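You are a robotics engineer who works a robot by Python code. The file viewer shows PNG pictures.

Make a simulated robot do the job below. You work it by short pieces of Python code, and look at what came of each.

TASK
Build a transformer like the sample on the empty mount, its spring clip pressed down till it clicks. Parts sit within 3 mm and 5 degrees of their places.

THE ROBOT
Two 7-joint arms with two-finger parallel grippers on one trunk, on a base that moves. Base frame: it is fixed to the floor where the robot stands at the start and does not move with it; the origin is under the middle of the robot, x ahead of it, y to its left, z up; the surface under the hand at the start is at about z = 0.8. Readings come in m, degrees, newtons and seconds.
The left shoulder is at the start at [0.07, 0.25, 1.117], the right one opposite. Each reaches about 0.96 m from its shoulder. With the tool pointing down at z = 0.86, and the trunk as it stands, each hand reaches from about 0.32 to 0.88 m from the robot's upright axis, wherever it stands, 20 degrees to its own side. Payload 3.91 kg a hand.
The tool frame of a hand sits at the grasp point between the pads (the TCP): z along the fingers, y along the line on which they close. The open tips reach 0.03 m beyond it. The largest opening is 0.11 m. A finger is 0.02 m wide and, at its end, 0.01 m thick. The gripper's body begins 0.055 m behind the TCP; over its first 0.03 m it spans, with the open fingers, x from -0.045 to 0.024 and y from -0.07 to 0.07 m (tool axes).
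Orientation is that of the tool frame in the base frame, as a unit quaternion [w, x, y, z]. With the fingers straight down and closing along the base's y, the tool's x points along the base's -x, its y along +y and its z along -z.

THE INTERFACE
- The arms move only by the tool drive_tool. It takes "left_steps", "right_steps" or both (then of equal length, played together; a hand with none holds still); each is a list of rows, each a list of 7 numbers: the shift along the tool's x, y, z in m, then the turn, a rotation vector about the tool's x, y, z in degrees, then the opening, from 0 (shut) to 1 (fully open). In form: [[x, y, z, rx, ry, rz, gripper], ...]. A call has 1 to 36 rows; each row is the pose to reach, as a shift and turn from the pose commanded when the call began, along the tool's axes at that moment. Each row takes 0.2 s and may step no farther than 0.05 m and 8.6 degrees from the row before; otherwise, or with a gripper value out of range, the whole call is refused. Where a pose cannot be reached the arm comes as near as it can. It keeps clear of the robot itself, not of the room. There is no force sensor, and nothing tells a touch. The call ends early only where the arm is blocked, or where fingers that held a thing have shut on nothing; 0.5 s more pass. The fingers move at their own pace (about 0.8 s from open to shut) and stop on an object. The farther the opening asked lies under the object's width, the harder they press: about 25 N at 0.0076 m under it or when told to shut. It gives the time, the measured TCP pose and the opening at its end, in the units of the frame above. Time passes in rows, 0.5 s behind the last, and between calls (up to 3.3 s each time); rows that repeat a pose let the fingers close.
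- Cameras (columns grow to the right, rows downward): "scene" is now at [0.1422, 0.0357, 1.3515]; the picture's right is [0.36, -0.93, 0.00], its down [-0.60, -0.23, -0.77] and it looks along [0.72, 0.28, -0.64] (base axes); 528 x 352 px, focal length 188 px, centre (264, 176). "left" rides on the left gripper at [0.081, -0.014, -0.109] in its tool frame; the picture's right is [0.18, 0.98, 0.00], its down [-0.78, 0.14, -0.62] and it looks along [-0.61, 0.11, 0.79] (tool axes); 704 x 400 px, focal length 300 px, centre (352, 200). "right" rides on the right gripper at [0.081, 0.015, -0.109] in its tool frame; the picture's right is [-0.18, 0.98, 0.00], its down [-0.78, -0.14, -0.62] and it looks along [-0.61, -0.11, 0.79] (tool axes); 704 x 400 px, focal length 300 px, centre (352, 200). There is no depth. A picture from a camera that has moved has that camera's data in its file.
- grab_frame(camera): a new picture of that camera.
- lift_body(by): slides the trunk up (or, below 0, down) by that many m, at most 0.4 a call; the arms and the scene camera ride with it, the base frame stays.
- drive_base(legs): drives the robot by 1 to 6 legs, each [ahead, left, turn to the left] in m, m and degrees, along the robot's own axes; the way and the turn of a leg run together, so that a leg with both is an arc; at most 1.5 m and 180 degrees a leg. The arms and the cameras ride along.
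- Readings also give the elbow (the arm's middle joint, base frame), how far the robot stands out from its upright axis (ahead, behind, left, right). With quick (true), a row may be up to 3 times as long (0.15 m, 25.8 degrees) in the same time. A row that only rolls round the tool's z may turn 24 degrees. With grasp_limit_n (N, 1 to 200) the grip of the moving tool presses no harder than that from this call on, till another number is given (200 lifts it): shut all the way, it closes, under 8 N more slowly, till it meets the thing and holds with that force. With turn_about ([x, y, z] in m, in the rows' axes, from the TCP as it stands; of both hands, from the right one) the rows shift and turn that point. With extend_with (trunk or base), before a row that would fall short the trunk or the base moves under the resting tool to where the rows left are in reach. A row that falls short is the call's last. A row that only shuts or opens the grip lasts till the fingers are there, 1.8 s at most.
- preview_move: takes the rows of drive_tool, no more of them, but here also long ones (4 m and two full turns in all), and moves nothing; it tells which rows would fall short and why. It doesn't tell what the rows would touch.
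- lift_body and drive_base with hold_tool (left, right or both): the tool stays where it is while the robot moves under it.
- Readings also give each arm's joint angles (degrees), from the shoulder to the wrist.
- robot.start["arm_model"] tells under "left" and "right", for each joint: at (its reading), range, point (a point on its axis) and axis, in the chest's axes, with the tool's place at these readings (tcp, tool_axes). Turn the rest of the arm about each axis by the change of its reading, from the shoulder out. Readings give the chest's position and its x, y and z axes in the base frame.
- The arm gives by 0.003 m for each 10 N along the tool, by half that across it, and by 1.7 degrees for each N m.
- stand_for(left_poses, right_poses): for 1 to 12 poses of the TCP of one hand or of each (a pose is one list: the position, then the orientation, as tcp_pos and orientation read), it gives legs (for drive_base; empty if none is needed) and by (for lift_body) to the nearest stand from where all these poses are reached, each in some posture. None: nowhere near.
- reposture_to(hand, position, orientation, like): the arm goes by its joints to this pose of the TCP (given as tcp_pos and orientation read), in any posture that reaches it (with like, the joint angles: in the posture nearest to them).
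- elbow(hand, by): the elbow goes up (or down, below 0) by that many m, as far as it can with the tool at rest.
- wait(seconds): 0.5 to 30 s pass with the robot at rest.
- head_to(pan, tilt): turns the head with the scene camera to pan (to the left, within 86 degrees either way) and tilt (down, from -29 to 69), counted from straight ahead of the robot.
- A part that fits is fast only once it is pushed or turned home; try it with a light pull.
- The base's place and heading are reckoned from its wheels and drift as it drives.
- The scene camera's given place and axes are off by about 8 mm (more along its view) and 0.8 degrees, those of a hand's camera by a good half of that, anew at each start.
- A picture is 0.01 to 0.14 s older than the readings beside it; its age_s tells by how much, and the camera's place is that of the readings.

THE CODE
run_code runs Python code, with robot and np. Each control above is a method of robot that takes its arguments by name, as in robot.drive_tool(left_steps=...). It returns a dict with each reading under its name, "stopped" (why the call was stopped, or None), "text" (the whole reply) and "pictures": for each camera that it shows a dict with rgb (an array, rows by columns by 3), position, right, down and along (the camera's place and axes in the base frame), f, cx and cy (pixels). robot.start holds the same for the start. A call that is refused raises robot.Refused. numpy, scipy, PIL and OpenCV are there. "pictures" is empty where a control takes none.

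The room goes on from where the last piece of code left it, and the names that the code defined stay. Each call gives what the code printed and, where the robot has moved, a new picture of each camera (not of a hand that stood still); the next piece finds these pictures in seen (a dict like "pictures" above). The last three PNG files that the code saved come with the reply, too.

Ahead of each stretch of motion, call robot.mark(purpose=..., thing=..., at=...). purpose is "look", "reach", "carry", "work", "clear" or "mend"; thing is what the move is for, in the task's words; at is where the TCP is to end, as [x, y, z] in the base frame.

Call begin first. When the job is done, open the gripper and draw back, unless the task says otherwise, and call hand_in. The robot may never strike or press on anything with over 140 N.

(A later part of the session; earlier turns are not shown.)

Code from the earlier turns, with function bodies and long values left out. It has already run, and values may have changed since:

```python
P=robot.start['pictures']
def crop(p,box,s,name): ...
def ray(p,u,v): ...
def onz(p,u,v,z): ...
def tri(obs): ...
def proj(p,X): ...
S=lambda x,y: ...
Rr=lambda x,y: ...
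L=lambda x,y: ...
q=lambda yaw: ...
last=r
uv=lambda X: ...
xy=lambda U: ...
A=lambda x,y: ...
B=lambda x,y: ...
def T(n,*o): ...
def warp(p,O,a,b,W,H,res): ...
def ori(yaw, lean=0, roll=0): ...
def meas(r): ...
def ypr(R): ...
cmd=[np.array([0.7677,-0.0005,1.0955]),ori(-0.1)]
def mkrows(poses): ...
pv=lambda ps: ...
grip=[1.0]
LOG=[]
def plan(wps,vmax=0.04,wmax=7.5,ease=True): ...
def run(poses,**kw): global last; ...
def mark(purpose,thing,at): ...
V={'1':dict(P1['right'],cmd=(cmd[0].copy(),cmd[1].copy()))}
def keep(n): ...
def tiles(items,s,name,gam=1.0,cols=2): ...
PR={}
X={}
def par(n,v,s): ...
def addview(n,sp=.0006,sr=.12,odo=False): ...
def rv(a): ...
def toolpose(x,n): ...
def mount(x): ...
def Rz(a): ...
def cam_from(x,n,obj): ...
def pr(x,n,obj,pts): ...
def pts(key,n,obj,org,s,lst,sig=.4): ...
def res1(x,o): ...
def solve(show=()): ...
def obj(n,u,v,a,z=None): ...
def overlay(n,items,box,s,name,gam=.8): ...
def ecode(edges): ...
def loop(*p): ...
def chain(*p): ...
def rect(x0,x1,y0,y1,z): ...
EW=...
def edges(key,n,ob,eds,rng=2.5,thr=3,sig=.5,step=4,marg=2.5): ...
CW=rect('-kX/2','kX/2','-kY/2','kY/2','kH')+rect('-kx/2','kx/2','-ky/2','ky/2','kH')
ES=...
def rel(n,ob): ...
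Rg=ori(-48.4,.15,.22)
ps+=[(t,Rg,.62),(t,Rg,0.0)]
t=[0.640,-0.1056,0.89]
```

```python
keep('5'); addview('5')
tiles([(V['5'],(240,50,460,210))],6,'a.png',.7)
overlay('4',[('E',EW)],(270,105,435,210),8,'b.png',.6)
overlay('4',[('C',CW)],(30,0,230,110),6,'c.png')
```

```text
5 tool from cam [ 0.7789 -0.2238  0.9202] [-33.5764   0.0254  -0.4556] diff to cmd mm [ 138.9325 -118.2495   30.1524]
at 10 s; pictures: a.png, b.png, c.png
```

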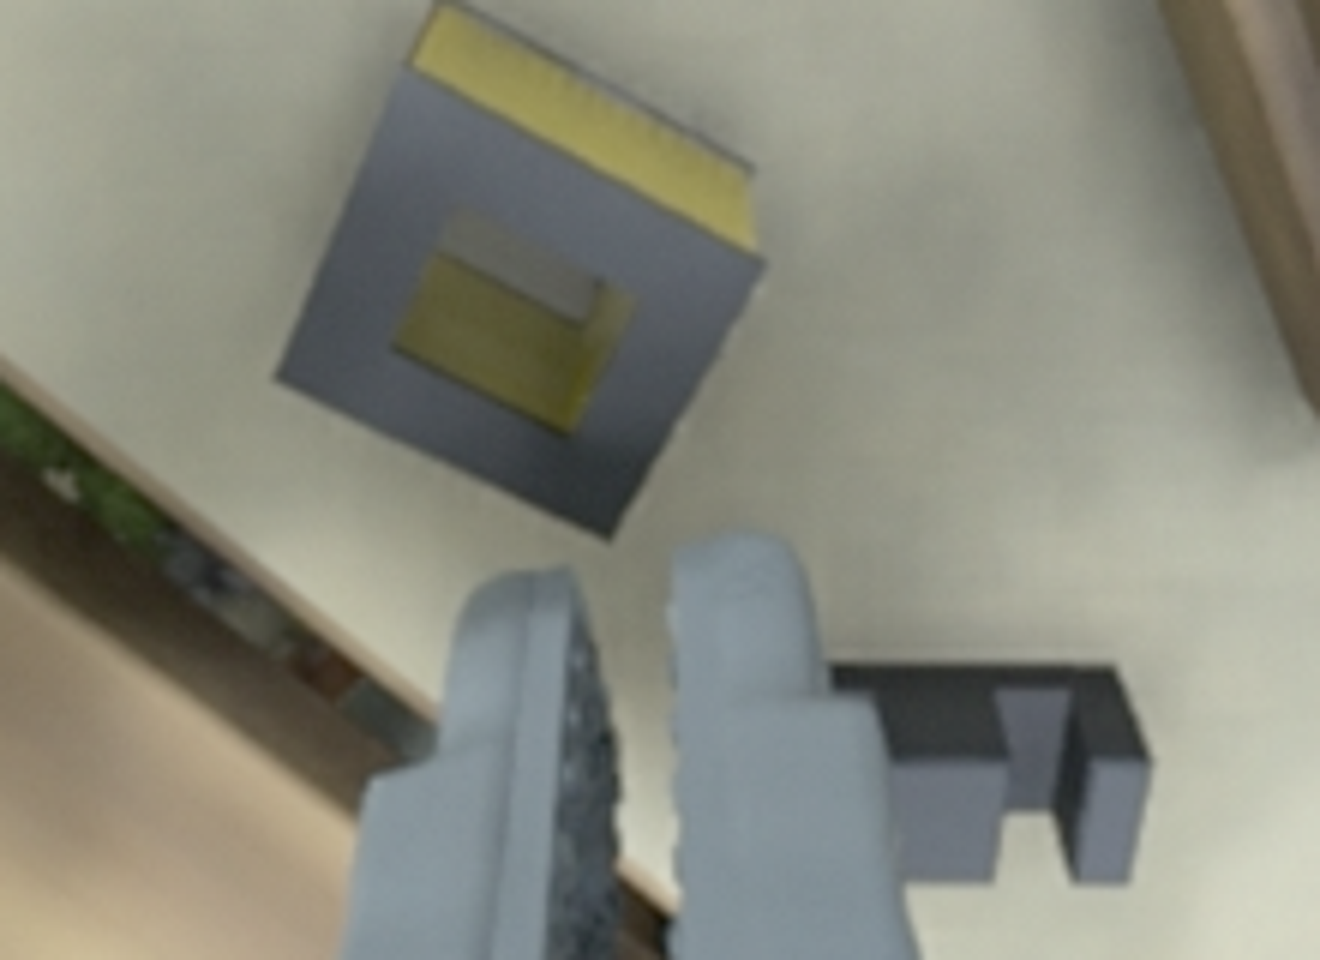

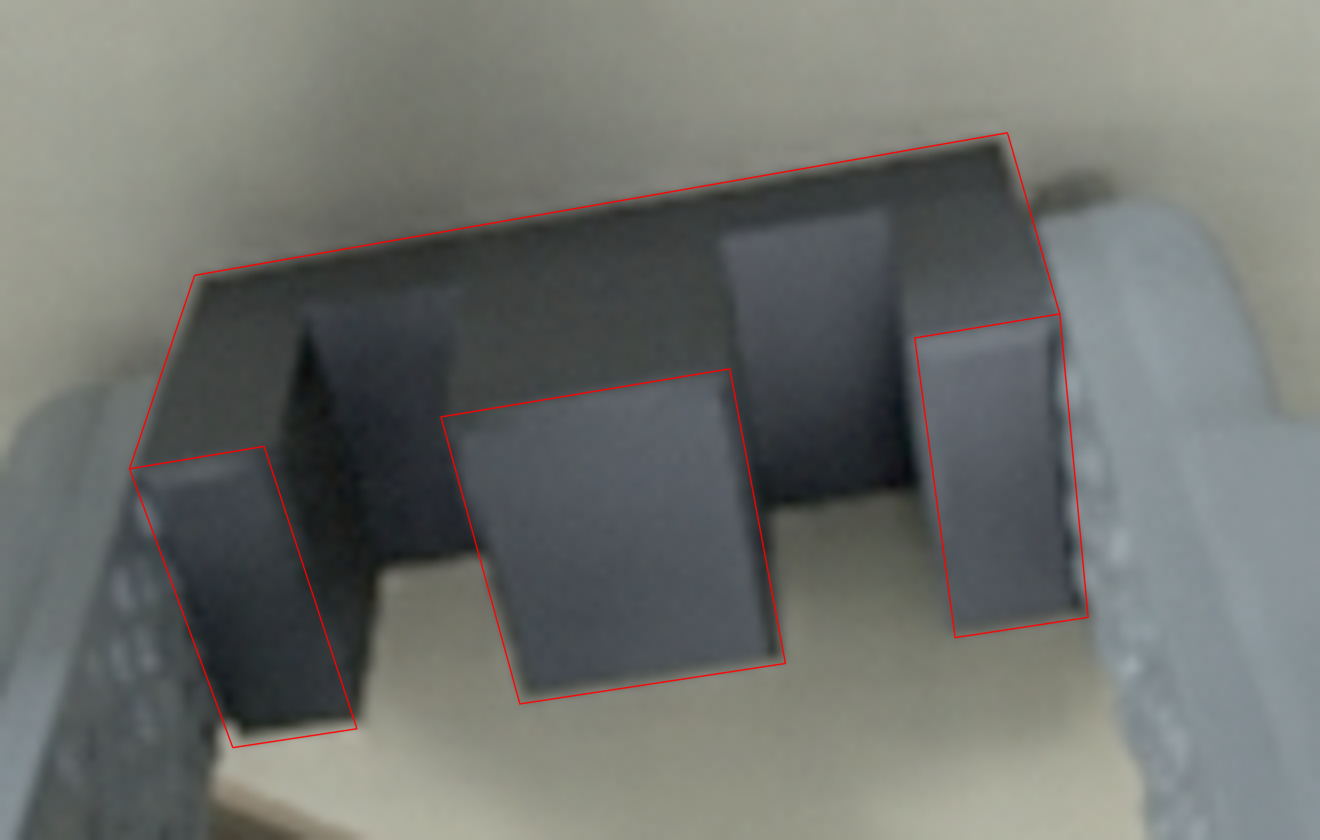

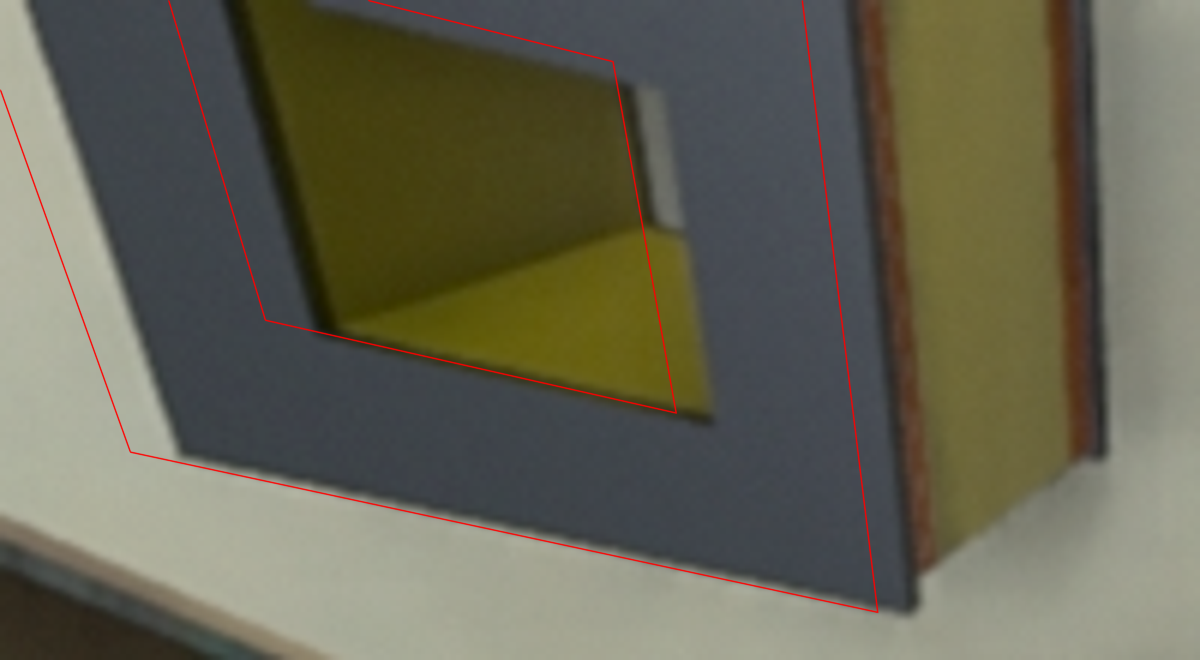

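```python
print(LOG[-2][2]['text']); print(LOG[-1][2]['text'])
p,R=meas(last); cmd[0]=(p+V['5']['tool'][0])/2; cmd[1]=R
def backz(n,px,z,ob='tool'):
    R,t=cam_from(X,n,ob); o=-R.T@t; d=R.T@np.array([(px[0]-352)/300.4/X['fs'],(px[1]-200)/300.4/X['fs'],1]); return o+d*(z-o[2])/d[2]
print(backz('4',(270+158/8,105+374/8),X['fz']),backz('4',(270+1032/8,105+217/8),X['fz']))
print(backz('5',(240+572/6,50+567/6),X['fz']),backz('5',(240+670/6,50+550/6),X['fz']))
overlay('5',[('E',EW),('C',CW)],(270,40,450,210),7,'a.png')
tiles([(V['4'],(230,110,480,270))],5,'b.png',.6)
tiles([(V['5'],(440,0,704,160))],5,'c.png',.7)
```

```text
time_s: 8.5
left_tcp_pos: [0.2973, 0.8145, 1.0648]
left_orientation: [-0.001, -0.259, 0.966, -0.001]
left_gripper_width: 0.11
left_joint angles: [71.3, 78.1, -46.6, 102.6, 91.8, -115.2, 23.5]
left_elbow: [-0.0343, 0.7527, 1.097]
right_tcp_pos: [0.864, 0.2233, 0.8426]
right_orientation: [0.0, 0.158, 0.987, -0.001]
right_gripper_width: 0.0545
right_joint angles: [84.7, 40.3, -93.7, 80.5, -93.0, 82.2, -91.3]
right_elbow: [0.7217, -0.1171, 1.0876]
right joints allow a turn about the tool's z of: [260.0, -80.0]
trunk travel left (down, up): [-0.552, 0.388]
robot x, y, heading: [0.1381, 0.1172, 29.7]
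stands out: [0.74, 0.29, 0.713, 0.568]
chest position: [0.1427, 0.1212, 1.1158]
chest axes: [[0.8669, 0.4984, -0.0037], [-0.4984, 0.8669, -0.0008], [0.0028, 0.0025, 1.0]]
head pan, tilt: [21.0, 39.6]
time_s: 10.2
left_tcp_pos: [0.2971, 0.8143, 1.065]
left_orientation: [-0.001, -0.259, 0.966, -0.001]
left_gripper_width: 0.11
left_joint angles: [71.2, 78.2, -46.7, 102.7, 91.8, -115.0, 23.5]
left_elbow: [-0.0344, 0.7559, 1.102]
right_tcp_pos: [0.7851, 0.1946, 0.921]
right_orientation: [0.001, 0.032, 0.999, -0.002]
right_gripper_width: 0.0148
right_joint angles: [90.8, 48.1, -91.9, 100.1, -90.0, 88.7, -94.5]
right_elbow: [0.7121, -0.17, 1.1201]
right joints allow a turn about the tool's z of: [260.0, -70.0]
trunk travel left (down, up): [-0.553, 0.387]
robot x, y, heading: [0.1381, 0.1172, 29.7]
stands out: [0.654, 0.29, 0.713, 0.607]
chest position: [0.1405, 0.1202, 1.1183]
chest axes: [[0.867, 0.4984, -0.0032], [-0.4984, 0.867, -0.0007], [0.0024, 0.0022, 1.0]]
head pan, tilt: [21.0, 39.6]
stopped in row 5 (right hand): the held thing left the tool; the commanded pose is now the measured one
[ 0.0099 -0.0281  0.0298] [0.0102 0.0277 0.0298]
[ 0.0095 -0.0044  0.0298] [0.0095 0.004  0.0298]
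at 10 s; pictures: a.png, b.png, c.png
```

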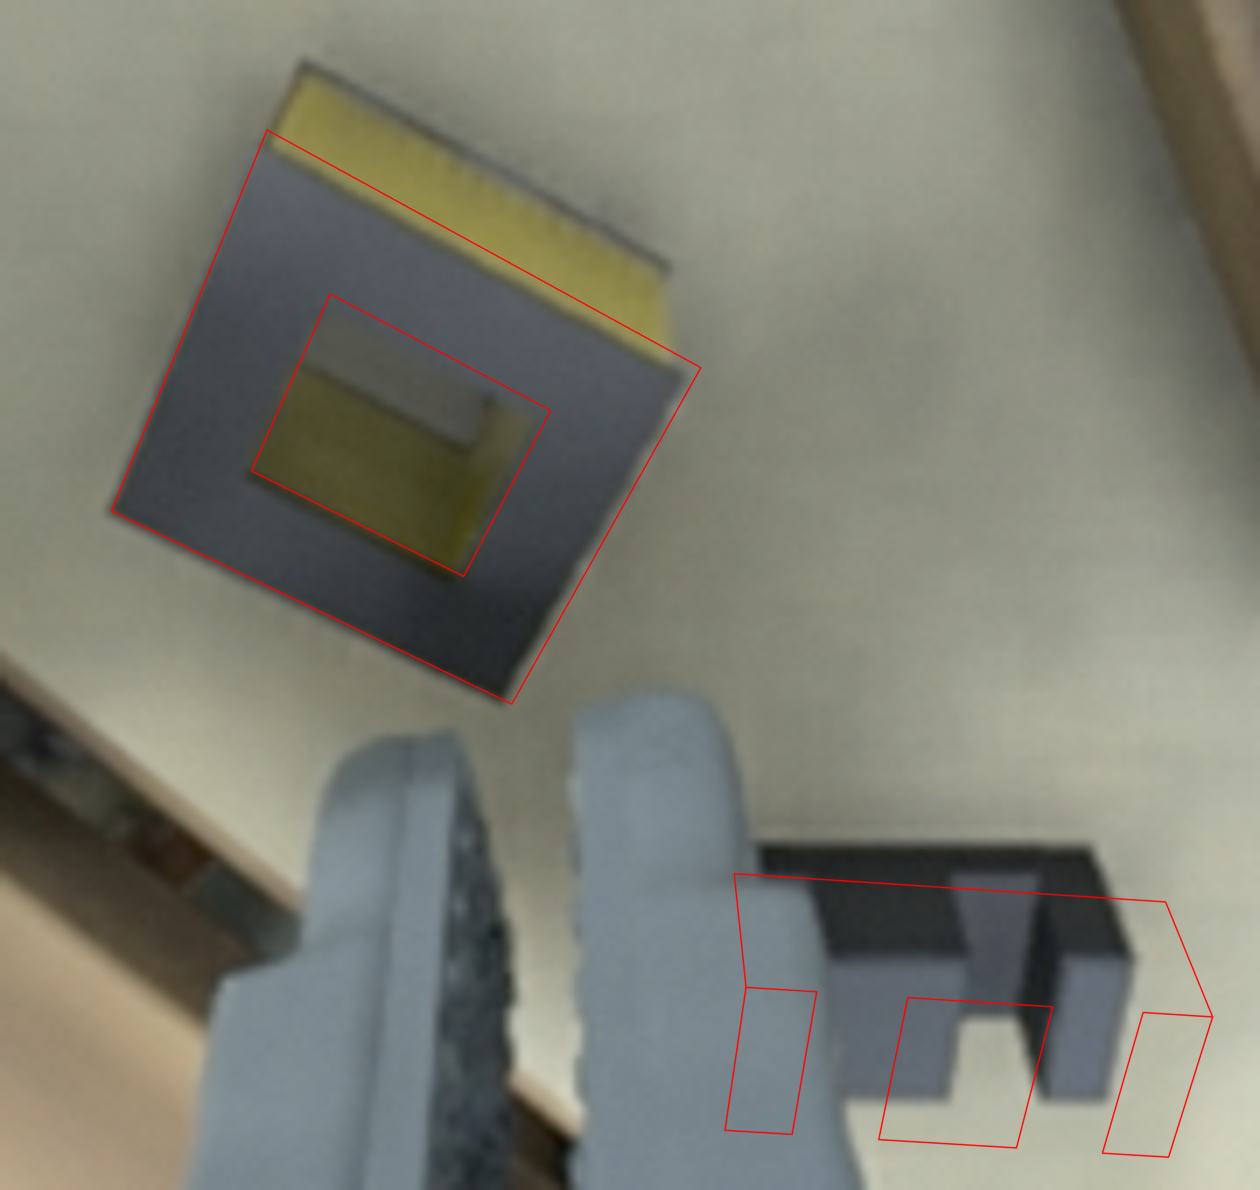

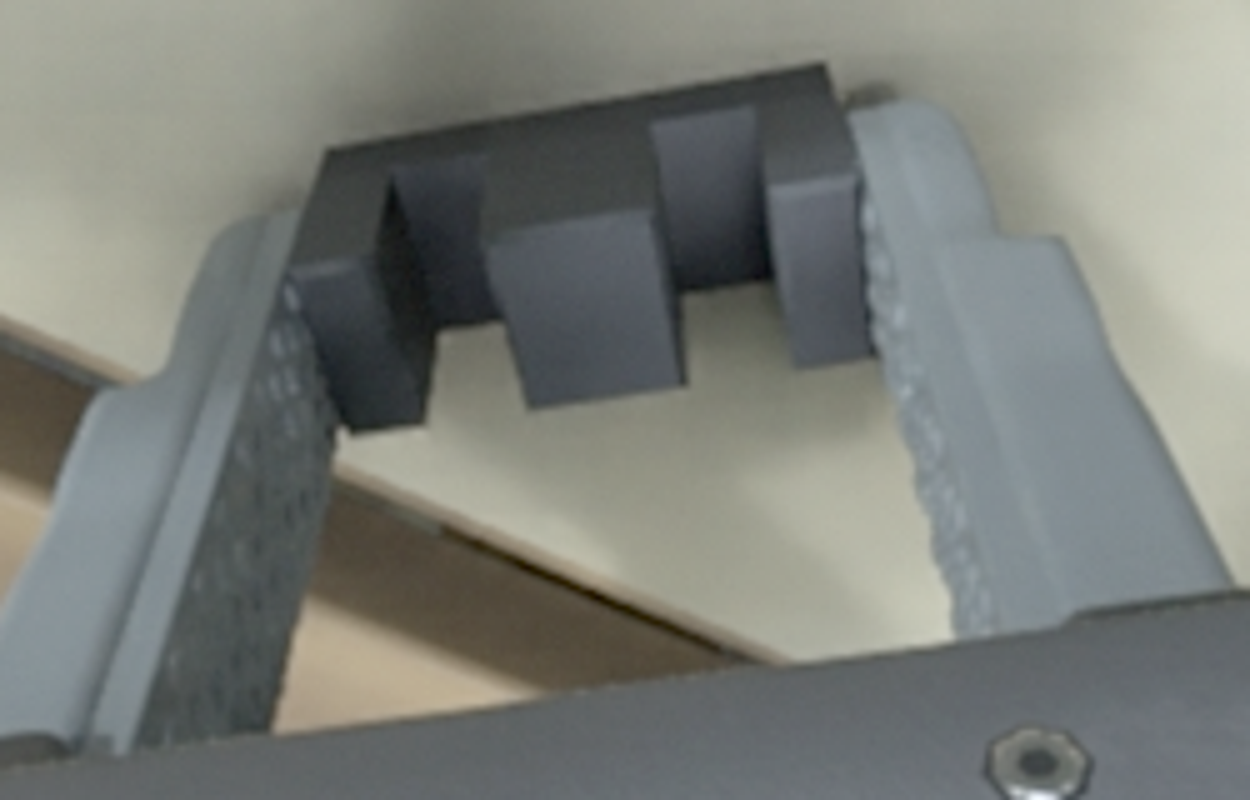

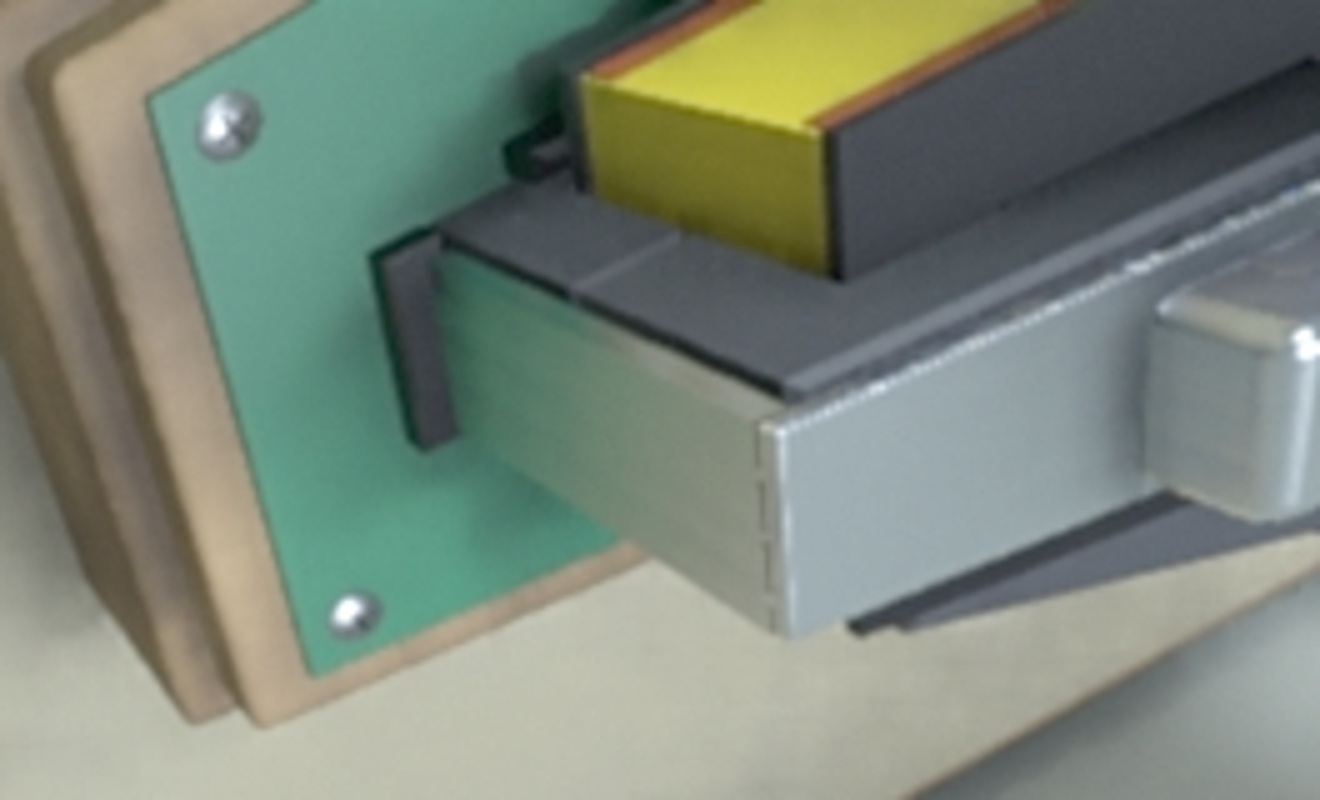

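```python
g=robot.grab_frame(camera='right')['pictures']['right']; print(g['position'],V['5']['position'],np.abs(g['rgb'].astype(int)-V['5']['rgb']).mean())
for n in '12345':
    for k in 'xyz': PR[f'v{n}t{k}']=(0,.0009); PR[f'v{n}r{k}']=(0,.15)
pts('C4','4','C',(30,0),6,[('-kX/2,-kY/2,kH',180,453),('kX/2,-kY/2,kH',908,615),('kX/2,-kY/2,0',1108,460),('-kx/2,-ky/2,kH',315,332),('kx/2,-ky/2,kH',714,425),('kx/2,ky/2,kH',664,90)])
pts('C5','5','C',(270,40),7,[('-kX/2,-kY/2,kH',105,512),('kX/2,-kY/2,kH',505,703),('kX/2,kY/2,kH',685,376),('-kX/2,kY/2,kH',259,147),('-kX/2,kY/2,0',302,58),('kX/2,kY/2,0',673,264),('-kx/2,-ky/2,kH',245,476),('kx/2,-ky/2,kH',456,580)])
pts('S5','5','S',(440,0),5,[('-mx,-my,0',228,125),('mx,-my,0',355,613)])
obj('F',.85,-.237,-44)
pts('F5','5','F',(270,40),7,[('-eT/2,eL/2,0',1092,845),('-eT/2,eL/2,eH',1136,957),('eT/2,eL/2,eH',1107,1103),('eT/2,eL/2-eo,eH',1041,1101),('-eT/2,ec/2,eb',950,873),('-eT/2,eL/2-eo,eb',1040,874),('eT/2,ec/2,eH',950,1101)])
solve(())
edges('Fe5','5','F',[('-eT/2,-.015,0','-eT/2,eL/2,0'),('eT/2,-.006,eH','eT/2,ec/2,eH'),('eT/2,eL/2-eo,eH','eT/2,eL/2,eH'),('eT/2,eL/2,eH','-eT/2,eL/2,eH')],rng=1.5)
edges('Ce5','5','C',[CW[0],CW[1],CW[3],CW[4]],rng=1.5,step=8)
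edges('Ce4','4','C',[CW[0],CW[3],CW[4],CW[5],CW[6],CW[7]],rng=1.5,step=10)
solve(('c','z','f','E','F','e','C','k','S','M','m','v3','v4','v5'))
rel('5','F')
for k,v in dict(sy=.029,sw=.004,sx=.009,sh=.004,qL=.058,qW=.018,qH=.053).items(): X[k]=v
SW=rect('-sx','sx','-sy-sw','-sy','sh')+rect('-sx','sx','-sy-sw','-sy','0')+rect('-qW/2','qW/2','-qL/2','qL/2','qH')
overlay('5',[('S',SW)],(460,0,704,140),5,'a.png')
overlay('5',[('F',EW),('C',CW)],(270,40,450,210),6,'b.png')
```

```text
[0.7064 0.2165 1.0293] [0.7066 0.2165 1.029 ] 3.128816287878788
rms px {'f1': 0.25, 'f1b': 0.17, 'f2': 0.33, 'f2b': 0.27, 'E2': 0.21, 'E1': 0.33, 'C1': 0.42, 'C2': 0.27, 'S1': 0.15, 'S0': 0.12, 'M0': 0.07, 'E3': 0.22, 'C3': 0.29, 'Ee2': 0.24, 'Ce2': 0.31, 'Ee3': 0.35, 'Ce3': 0.28, 'C4': 0.29, 'C5': 0.24, 'S5': 0.14, 'F5': 0.15}

rms px {'f1': 0.25, 'f1b': 0.17, 'f2': 0.33, 'f2b': 0.27, 'E2': 0.21, 'E1': 0.33, 'C1': 0.4, 'C2': 0.33, 'S1': 0.15, 'S0': 0.13, 'M0': 0.06, 'E3': 0.22, 'C3': 0.39, 'Ee2': 0.24, 'Ce2': 0.26, 'Ee3': 0.35, 'Ce3': 0.19, 'C4': 0.46, 'C5': 0.25, 'S5': 0.14, 'F5': 0.16, 'Fe5': 0.11, 'Ce5': 0.26, 'Ce4': 0.21}
ctx=-0.0043±0.0006; crx=-0.3478±0.1134; cty=0.0011±0.0004; cry=0.4458±0.1276; ctz=0.0021±0.0013; crz=0.3540±0.1039; fs=0.9997±0.0018; zt=0.8002±0.0016; fw=0.0096±0.0001; fz=0.0298±0.0010; fy=0.0005±0.0003; Eu=0.8618±0.0006; Ev=-0.2384±0.0007; Ea=-48.4822±0.1674; Cu=0.7617±0.0005; Cv=-0.2277±0.0007; Ca=17.7322±0.1556; Su=0.8203±0.0007; Sv=-0.1030±0.0006; Sa=-14.3686±0.2202; Sz=0.0641±0.0010; Mu=0.6403±0.0017; Mv=-0.1047±0.0016; Ma=0.1705±0.4771; Mz=0.0157±0.0026; eL=0.0544±0.0003; eT=0.0209±0.0001; eH=0.0253±0.0003; eb=0.0074±0.0002; eo=0.0082±0.0001; ec=0.0168±0.0003; kX=0.0419±0.0002; kY=0.0368±0.0002; kH=0.0351±0.0003; kx=0.0218±0.0001; ky=0.0172±0.0001; mx=0.0279±0.0002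; my=0.0419±0.0002; v3tx=-0.0003±0.0005; v3rx=-0.0568±0.1248; v3ty=0.0001±0.0005; v3ry=-0.0318±0.1155; v3tz=-0.0012±0.0005; v3rz=-0.0465±0.0966; v4tx=-0.0008±0.0005; v4rx=0.0322±0.1337; v4ty=0.0002±0.0005; v4ry=0.0775±0.1238; v4tz=0.0004±0.0006; v4rz=0.0851±0.1195; v5tx=-0.0003±0.0005; v5rx=-0.0025±0.1350; v5ty=0.0007±0.0005; v5ry=-0.0387±0.1320; v5tz=0.0004±0.0006; v5rz=0.0589±0.1122; Fu=0.8516±0.0007; Fv=-0.2398±0.0008; Fa=-44.4701±0.4411
F in tool mm [-69.8646  27.3426 120.1656] world d [  72.9455  -16.6162 -120.2902] yaw diff -10.952609904302818 tool [ 0.7787 -0.2231  0.9205] [-33.5175   0.0591  -0.4363]
at 11 s; pictures: a.png, b.png
```

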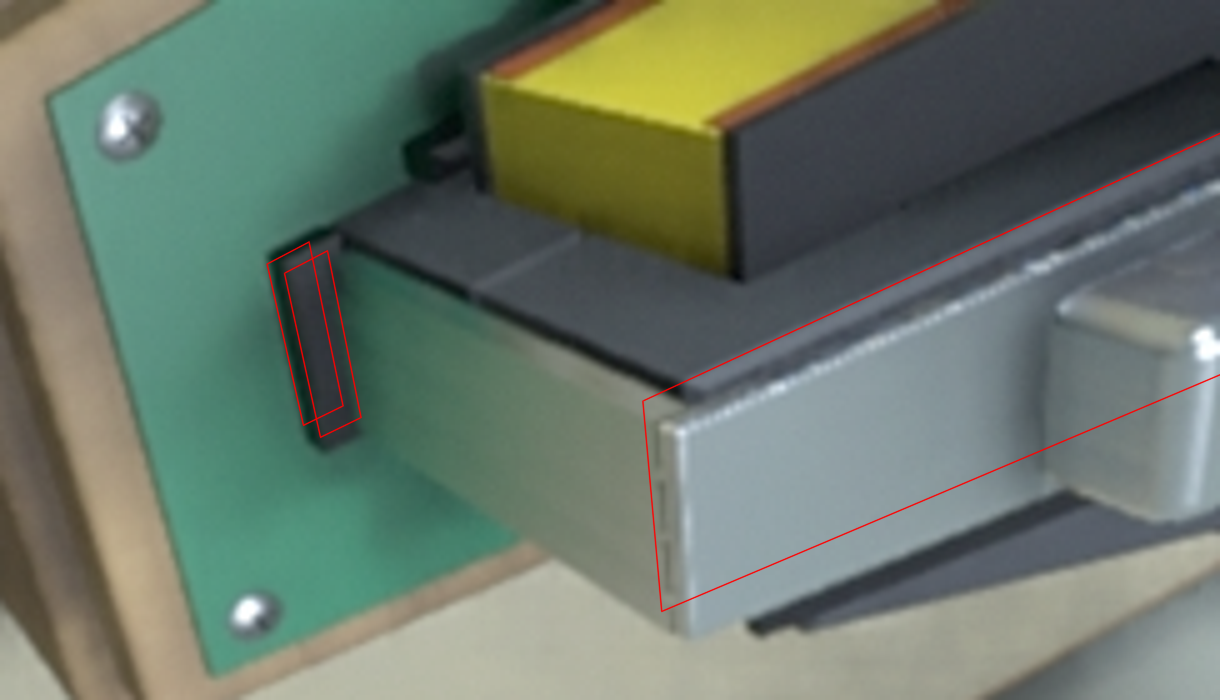

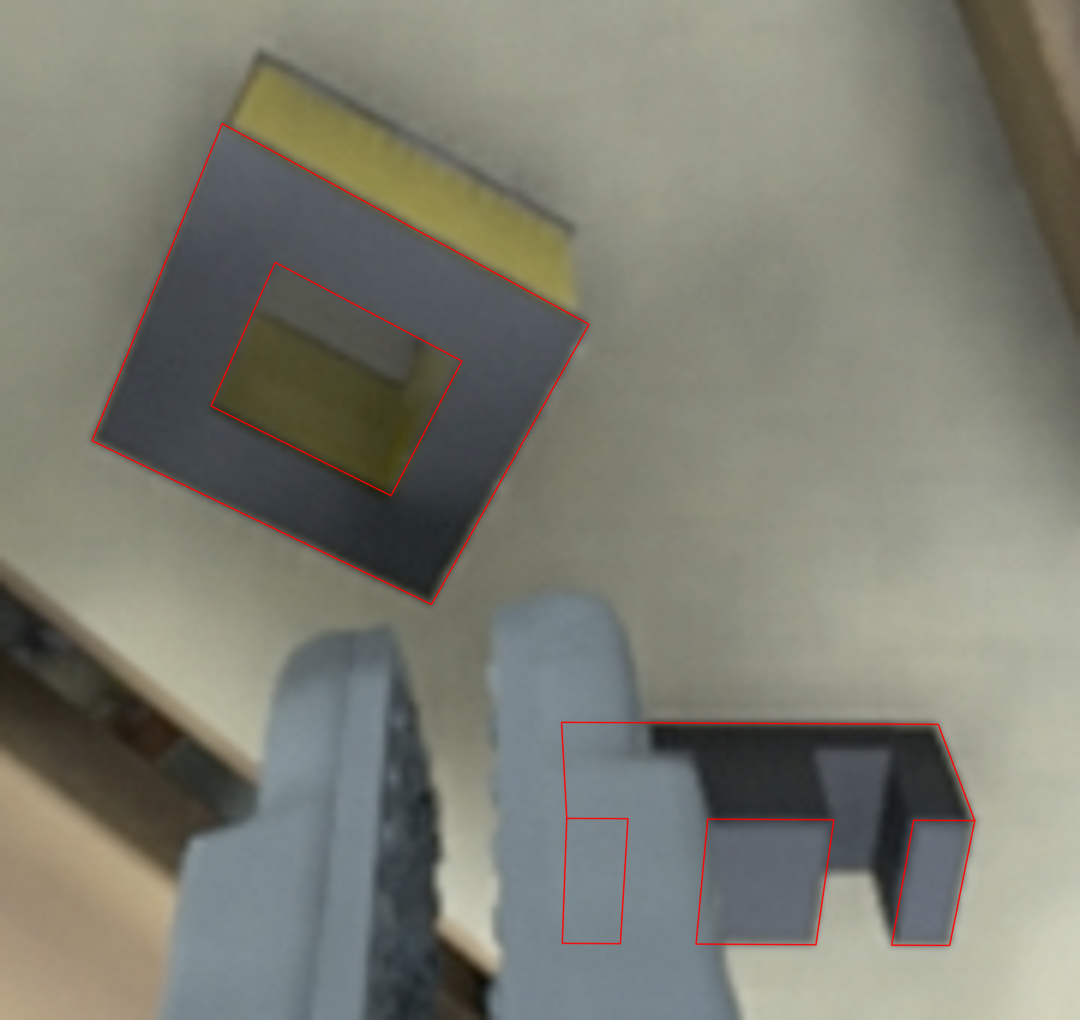

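```python
def run(poses,**kw):
    global last
    r=robot.drive_tool(right_steps=mkrows(poses),**kw); last=r
    cmd[0]=np.array(poses[-1][0],float); cmd[1]=poses[-1][1]; grip[0]=poses[-1][2]
    p,R=meas(r)
    print('rows',len(poses),'stopped',r['stopped'],'t',r['time_s']); print('cmd',cmd[0],ypr(cmd[1]),'\nmeas',p,ypr(R),'w',r['right_gripper_width'],r['right_joint angles'],'elbow',uv(r['right_elbow']),'chest z',r['chest position'][2])
    LOG.append((cmd[0].copy(),cmd[1].copy(),r))
    if r['stopped']: cmd[0],cmd[1]=p,R; print(r['text'].splitlines()[-1])
    return r
cmd[0],cmd[1]=toolpose(X,'5'); grip[0]=.3
t=[X['Fu'],X['Fv'],0.868]
mark('mend','lower E core',t)
r=run(plan([([0.83,-0.235,0.905],ori(-42),.66),(t,ori(X['Fa']),.66)],vmax=.024),grasp_limit_n=200)
```

```text
rows 5 stopped None t 12.0
cmd [ 0.8516 -0.2398  0.868 ] [-44.4701  -0.       0.    ] 
meas [ 0.8508 -0.2395  0.8665] [-44.8183  -0.0295   0.2272] w 0.0723 [86.1, 42.0, -92.5, 83.4, -92.4, 84.2, -93.8] elbow [ 0.56   -0.4729  1.0967] chest z 1.1184
at 12 s; pictures: scene, right
```

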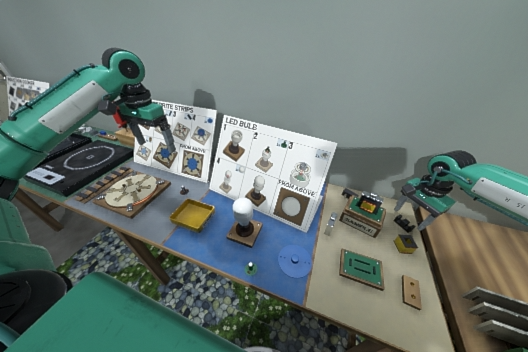

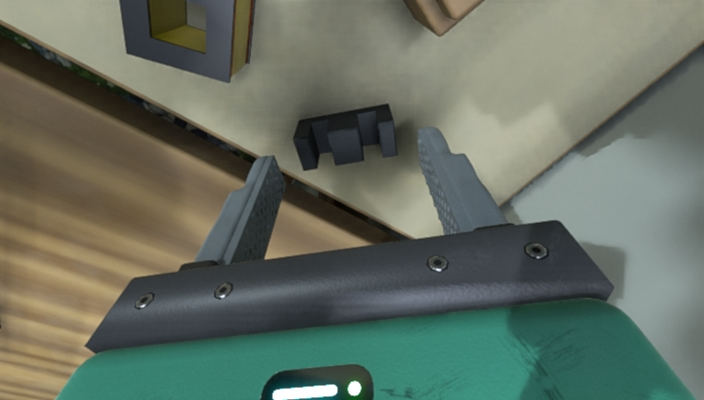

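```python
def newview(n): keep(n); addview(n,.0009,.15)
newview('6')
for rng in (3.5,1.5):
    edges('Fe6','6','F',ES,rng=rng); edges('Ce6','6','C',[CW[0],CW[3],CW[4],CW[5],CW[7]],rng=rng,step=8)
    solve(('c','z','F','e','k','v6') if rng<2 else ())
rel('6','F')
overlay('6',[('F',EW),('C',CW)],(110,0,420,190),4,'a.png')
```

```text
6 tool from cam [ 0.8512 -0.2405  0.8673] [-44.6184  -0.1706   0.2109] diff to cmd mm [-0.4383 -0.7337 -0.691 ]
rms px {'f1': 0.25, 'f1b': 0.17, 'f2': 0.33, 'f2b': 0.27, 'E2': 0.21, 'E1': 0.33, 'C1': 0.4, 'C2': 0.35, 'S1': 0.16, 'S0': 0.12, 'M0': 0.07, 'E3': 0.22, 'C3': 0.42, 'Ee2': 0.24, 'Ce2': 0.24, 'Ee3': 0.35, 'Ce3': 0.18, 'C4': 0.5, 'C5': 0.28, 'S5': 0.16, 'F5': 0.17, 'Fe5': 0.14, 'Ce5': 0.26, 'Ce4': 0.17, 'Fe6': 0.2, 'Ce6': 0.15}

rms px {'f1': 0.25, 'f1b': 0.17, 'f2': 0.33, 'f2b': 0.27, 'E2': 0.2, 'E1': 0.33, 'C1': 0.4, 'C2': 0.35, 'S1': 0.16, 'S0': 0.12, 'M0': 0.07, 'E3': 0.23, 'C3': 0.42, 'Ee2': 0.25, 'Ce2': 0.24, 'Ee3': 0.35, 'Ce3': 0.17, 'C4': 0.5, 'C5': 0.28, 'S5': 0.16, 'F5': 0.15, 'Fe5': 0.14, 'Ce5': 0.26, 'Ce4': 0.18, 'Fe6': 0.32, 'Ce6': 0.16}
ctx=-0.0044±0.0006; crx=-0.3201±0.1097; cty=0.0012±0.0004; cry=0.4826±0.1221; ctz=0.0021±0.0013; crz=0.3713±0.1028; zt=0.8003±0.0016; eL=0.0544±0.0003; eT=0.0209±0.0001; eH=0.0252±0.0002; eb=0.0074±0.0002; eo=0.0081±0.0001; ec=0.0168±0.0003; kX=0.0419±0.0002; kY=0.0369±0.0002; kH=0.0351±0.0003; kx=0.0218±0.0001; ky=0.0172±0.0001; Fu=0.8510±0.0006; Fv=-0.2399±0.0007; Fa=-44.6601±0.2055; v6tx=0.0009±0.0004; v6rx=0.0072±0.1380; v6ty=0.0005±0.0004; v6ry=-0.0379±0.1232; v6tz=0.0001±0.0005; v6rz=0.0421±0.1046
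F in tool mm [ 0.6782 -0.9363 67.1184] world d [ -1.0608   0.1334 -67.1202] yaw diff -0.08384333718935011 tool [ 0.852  -0.24    0.8674] [-44.5762  -0.1487   0.2427]
at 12 s; pictures: a.png
```

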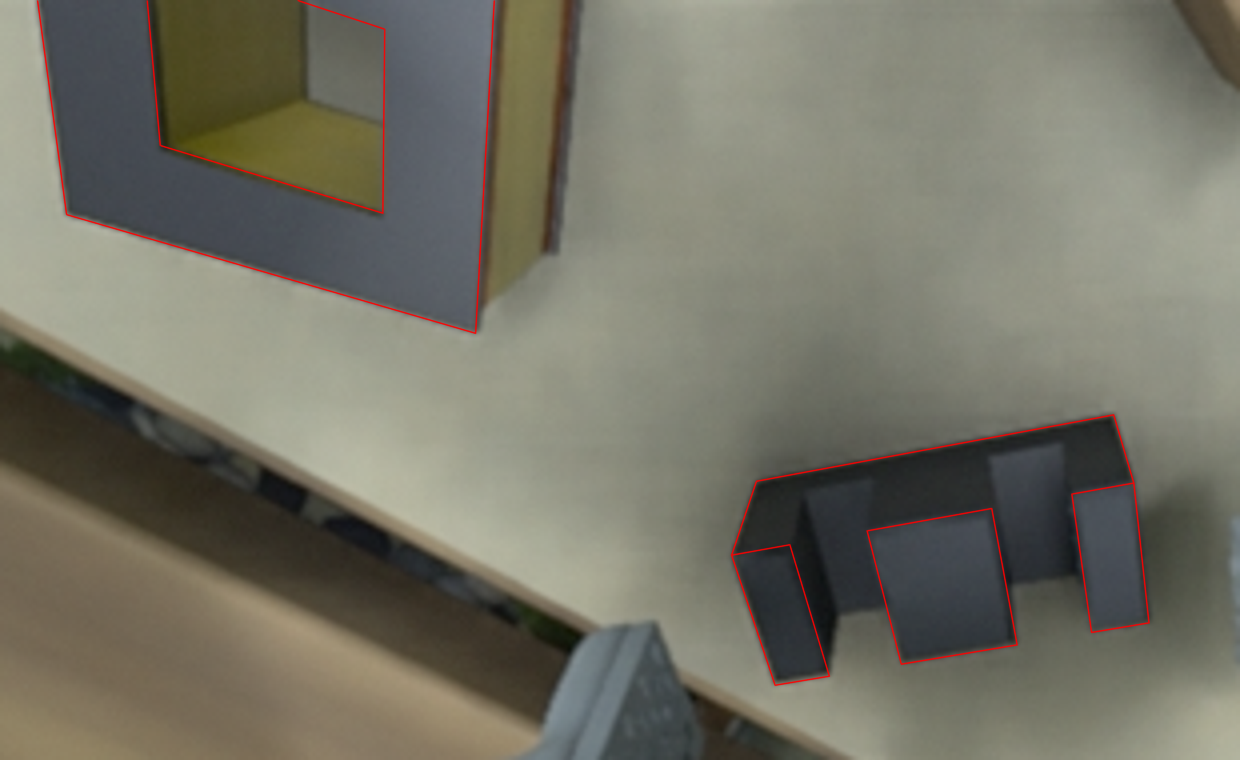

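```python
t=cmd[0]+[-.0008,.0002,-.0301]; Rg=ori(-44.55,.05,-.2)
mark('mend','lower E core',t)
ps=plan([(t,Rg,.62)],vmax=.014)
ps+=[(t,Rg,0.0),(t,Rg,0.0)]
r=run(ps)
```

```text
rows 5 stopped None t 13.7
cmd [ 0.8508 -0.2396  0.8379] [-44.55   0.05  -0.2 ] 
meas [ 0.8513 -0.2393  0.8356] [-44.7048  -0.       0.    ] w 0.0545 [83.6, 41.4, -93.2, 82.5, -93.9, 81.8, -93.9] elbow [ 0.5583 -0.4653  1.0817] chest z 1.1183
at 14 s; pictures: scene, right
```

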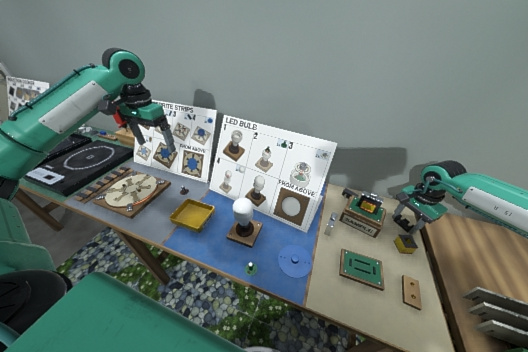

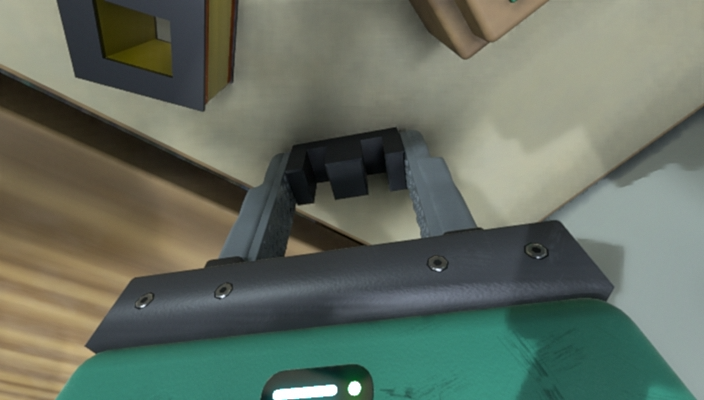

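```python
newview('7')
t=cmd[0]+[0,0,.02]
mark('carry','lower E core',t)
r=run(plan([(t,cmd[1],0)],vmax=.008))
g=robot.grab_frame(camera='right')['pictures']['right']
tiles([(V['7'],(270,115,430,215)),(g,(270,115,430,215))],6,'a.png',.6,cols=1)
```

```text
7 tool from cam [ 0.8513 -0.2389  0.8359] [-44.6984  -0.0461  -0.0101] diff to cmd mm [ 0.5468  0.6179 -1.963 ]
rows 3 stopped None t 14.9
cmd [ 0.8508 -0.2396  0.8579] [-44.55   0.05  -0.2 ] 
meas [ 0.8504 -0.2394  0.8561] [-44.7047   0.0147  -0.1136] w 0.0545 [85.1, 41.8, -92.5, 83.3, -93.0, 83.7, -93.8] elbow [ 0.5582 -0.4712  1.0881] chest z 1.1183
at 15 s; pictures: scene, right, a.png
```

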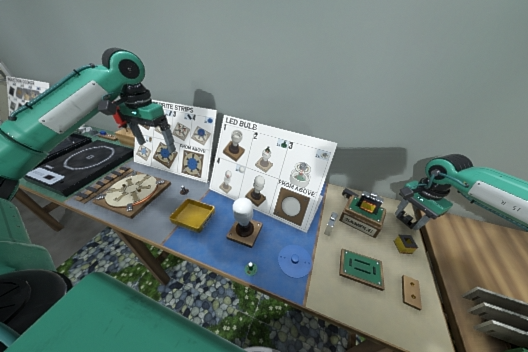

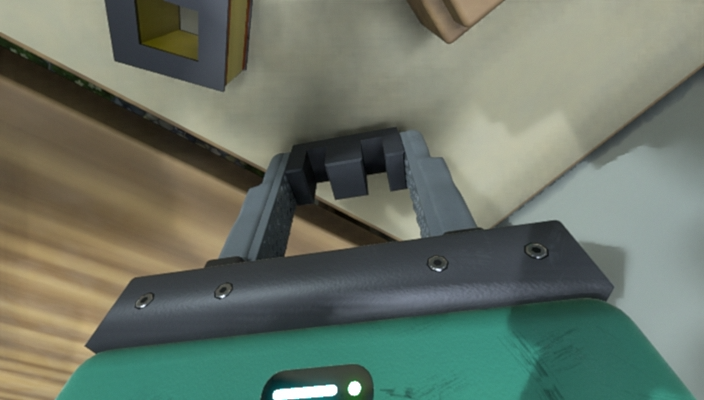

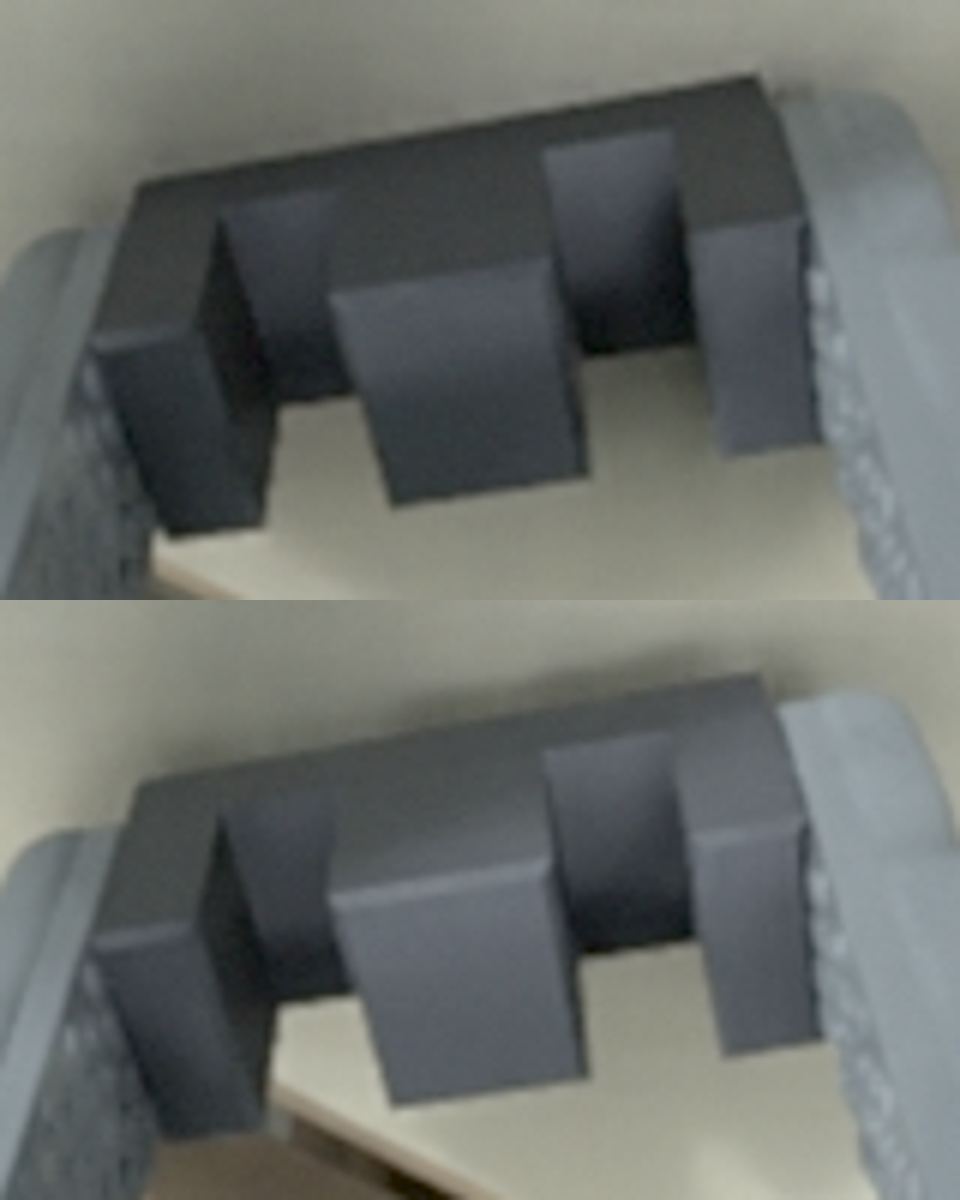

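```python
newview('8')
t=[0.640,-0.105,0.88]
mark('carry','lower E core',t)
r=run(plan([([0.842,-0.239,0.895],ori(-43),0),([0.75,-0.213,0.915],ori(-26),0),([0.665,-0.135,0.905],ori(-5),0),(t,ori(0.2,0,0),0)],vmax=.032))
```

```text
8 tool from cam [ 0.8518 -0.2387  0.8562] [-44.5852  -0.108   -0.039 ] diff to cmd mm [ 1.0411  0.8164 -1.7432]
rows 11 stopped None t 17.5
cmd [ 0.64  -0.105  0.88 ] [ 0.2 -0.  -0. ] 
meas [ 0.6381 -0.1058  0.8779] [0.017  0.2294 0.413 ] w 0.0545 [87.0, 41.8, -94.7, 123.0, -95.8, 85.2, -98.6] elbow [ 0.5587 -0.4689  1.0982] chest z 1.1182
at 18 s; pictures: scene, right
```

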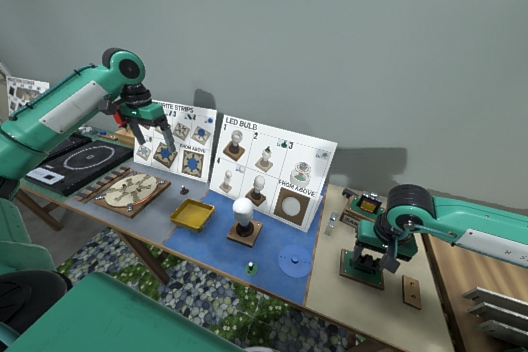

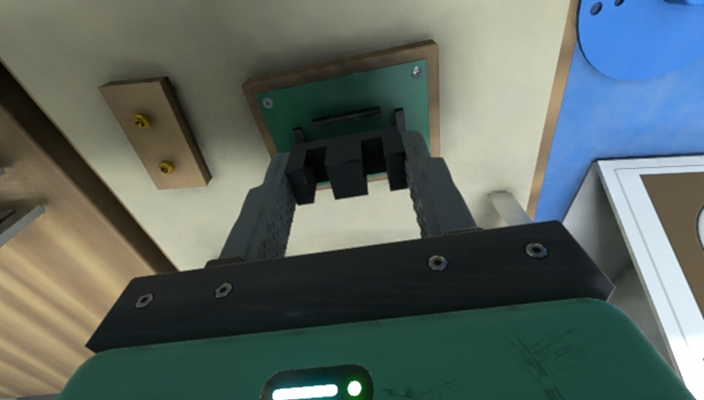

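```python
newview('9')
def denoise(n,k=5):
    a=[V[n]['rgb'].astype(float)]+[robot.grab_frame(camera='right')['pictures']['right']['rgb'].astype(float) for _ in range(k)]
    print([round(np.abs(b-a[-1]).mean(),2) for b in a]); V[n]['rgb']=np.mean(a[1:],0)
denoise('9')
tiles([(V['9'],(235,30,455,205))],6,'a.png',.5)
tiles([(V['0'],(505,0,650,90))],9,'b.png',.7)
tiles([(P['left'],(20,55,165,165))],9,'c.png',.7)
```

```text
9 tool from cam [ 0.6392 -0.106   0.8776] [0.073  0.1106 0.3082] diff to cmd mm [-0.7505 -1.0019 -2.4309]
[np.float64(1.49), np.float64(7.54), np.float64(1.26), np.float64(4.8), np.float64(7.82), np.float64(0.0)]
at 18 s; pictures: a.png, b.png, c.png
```

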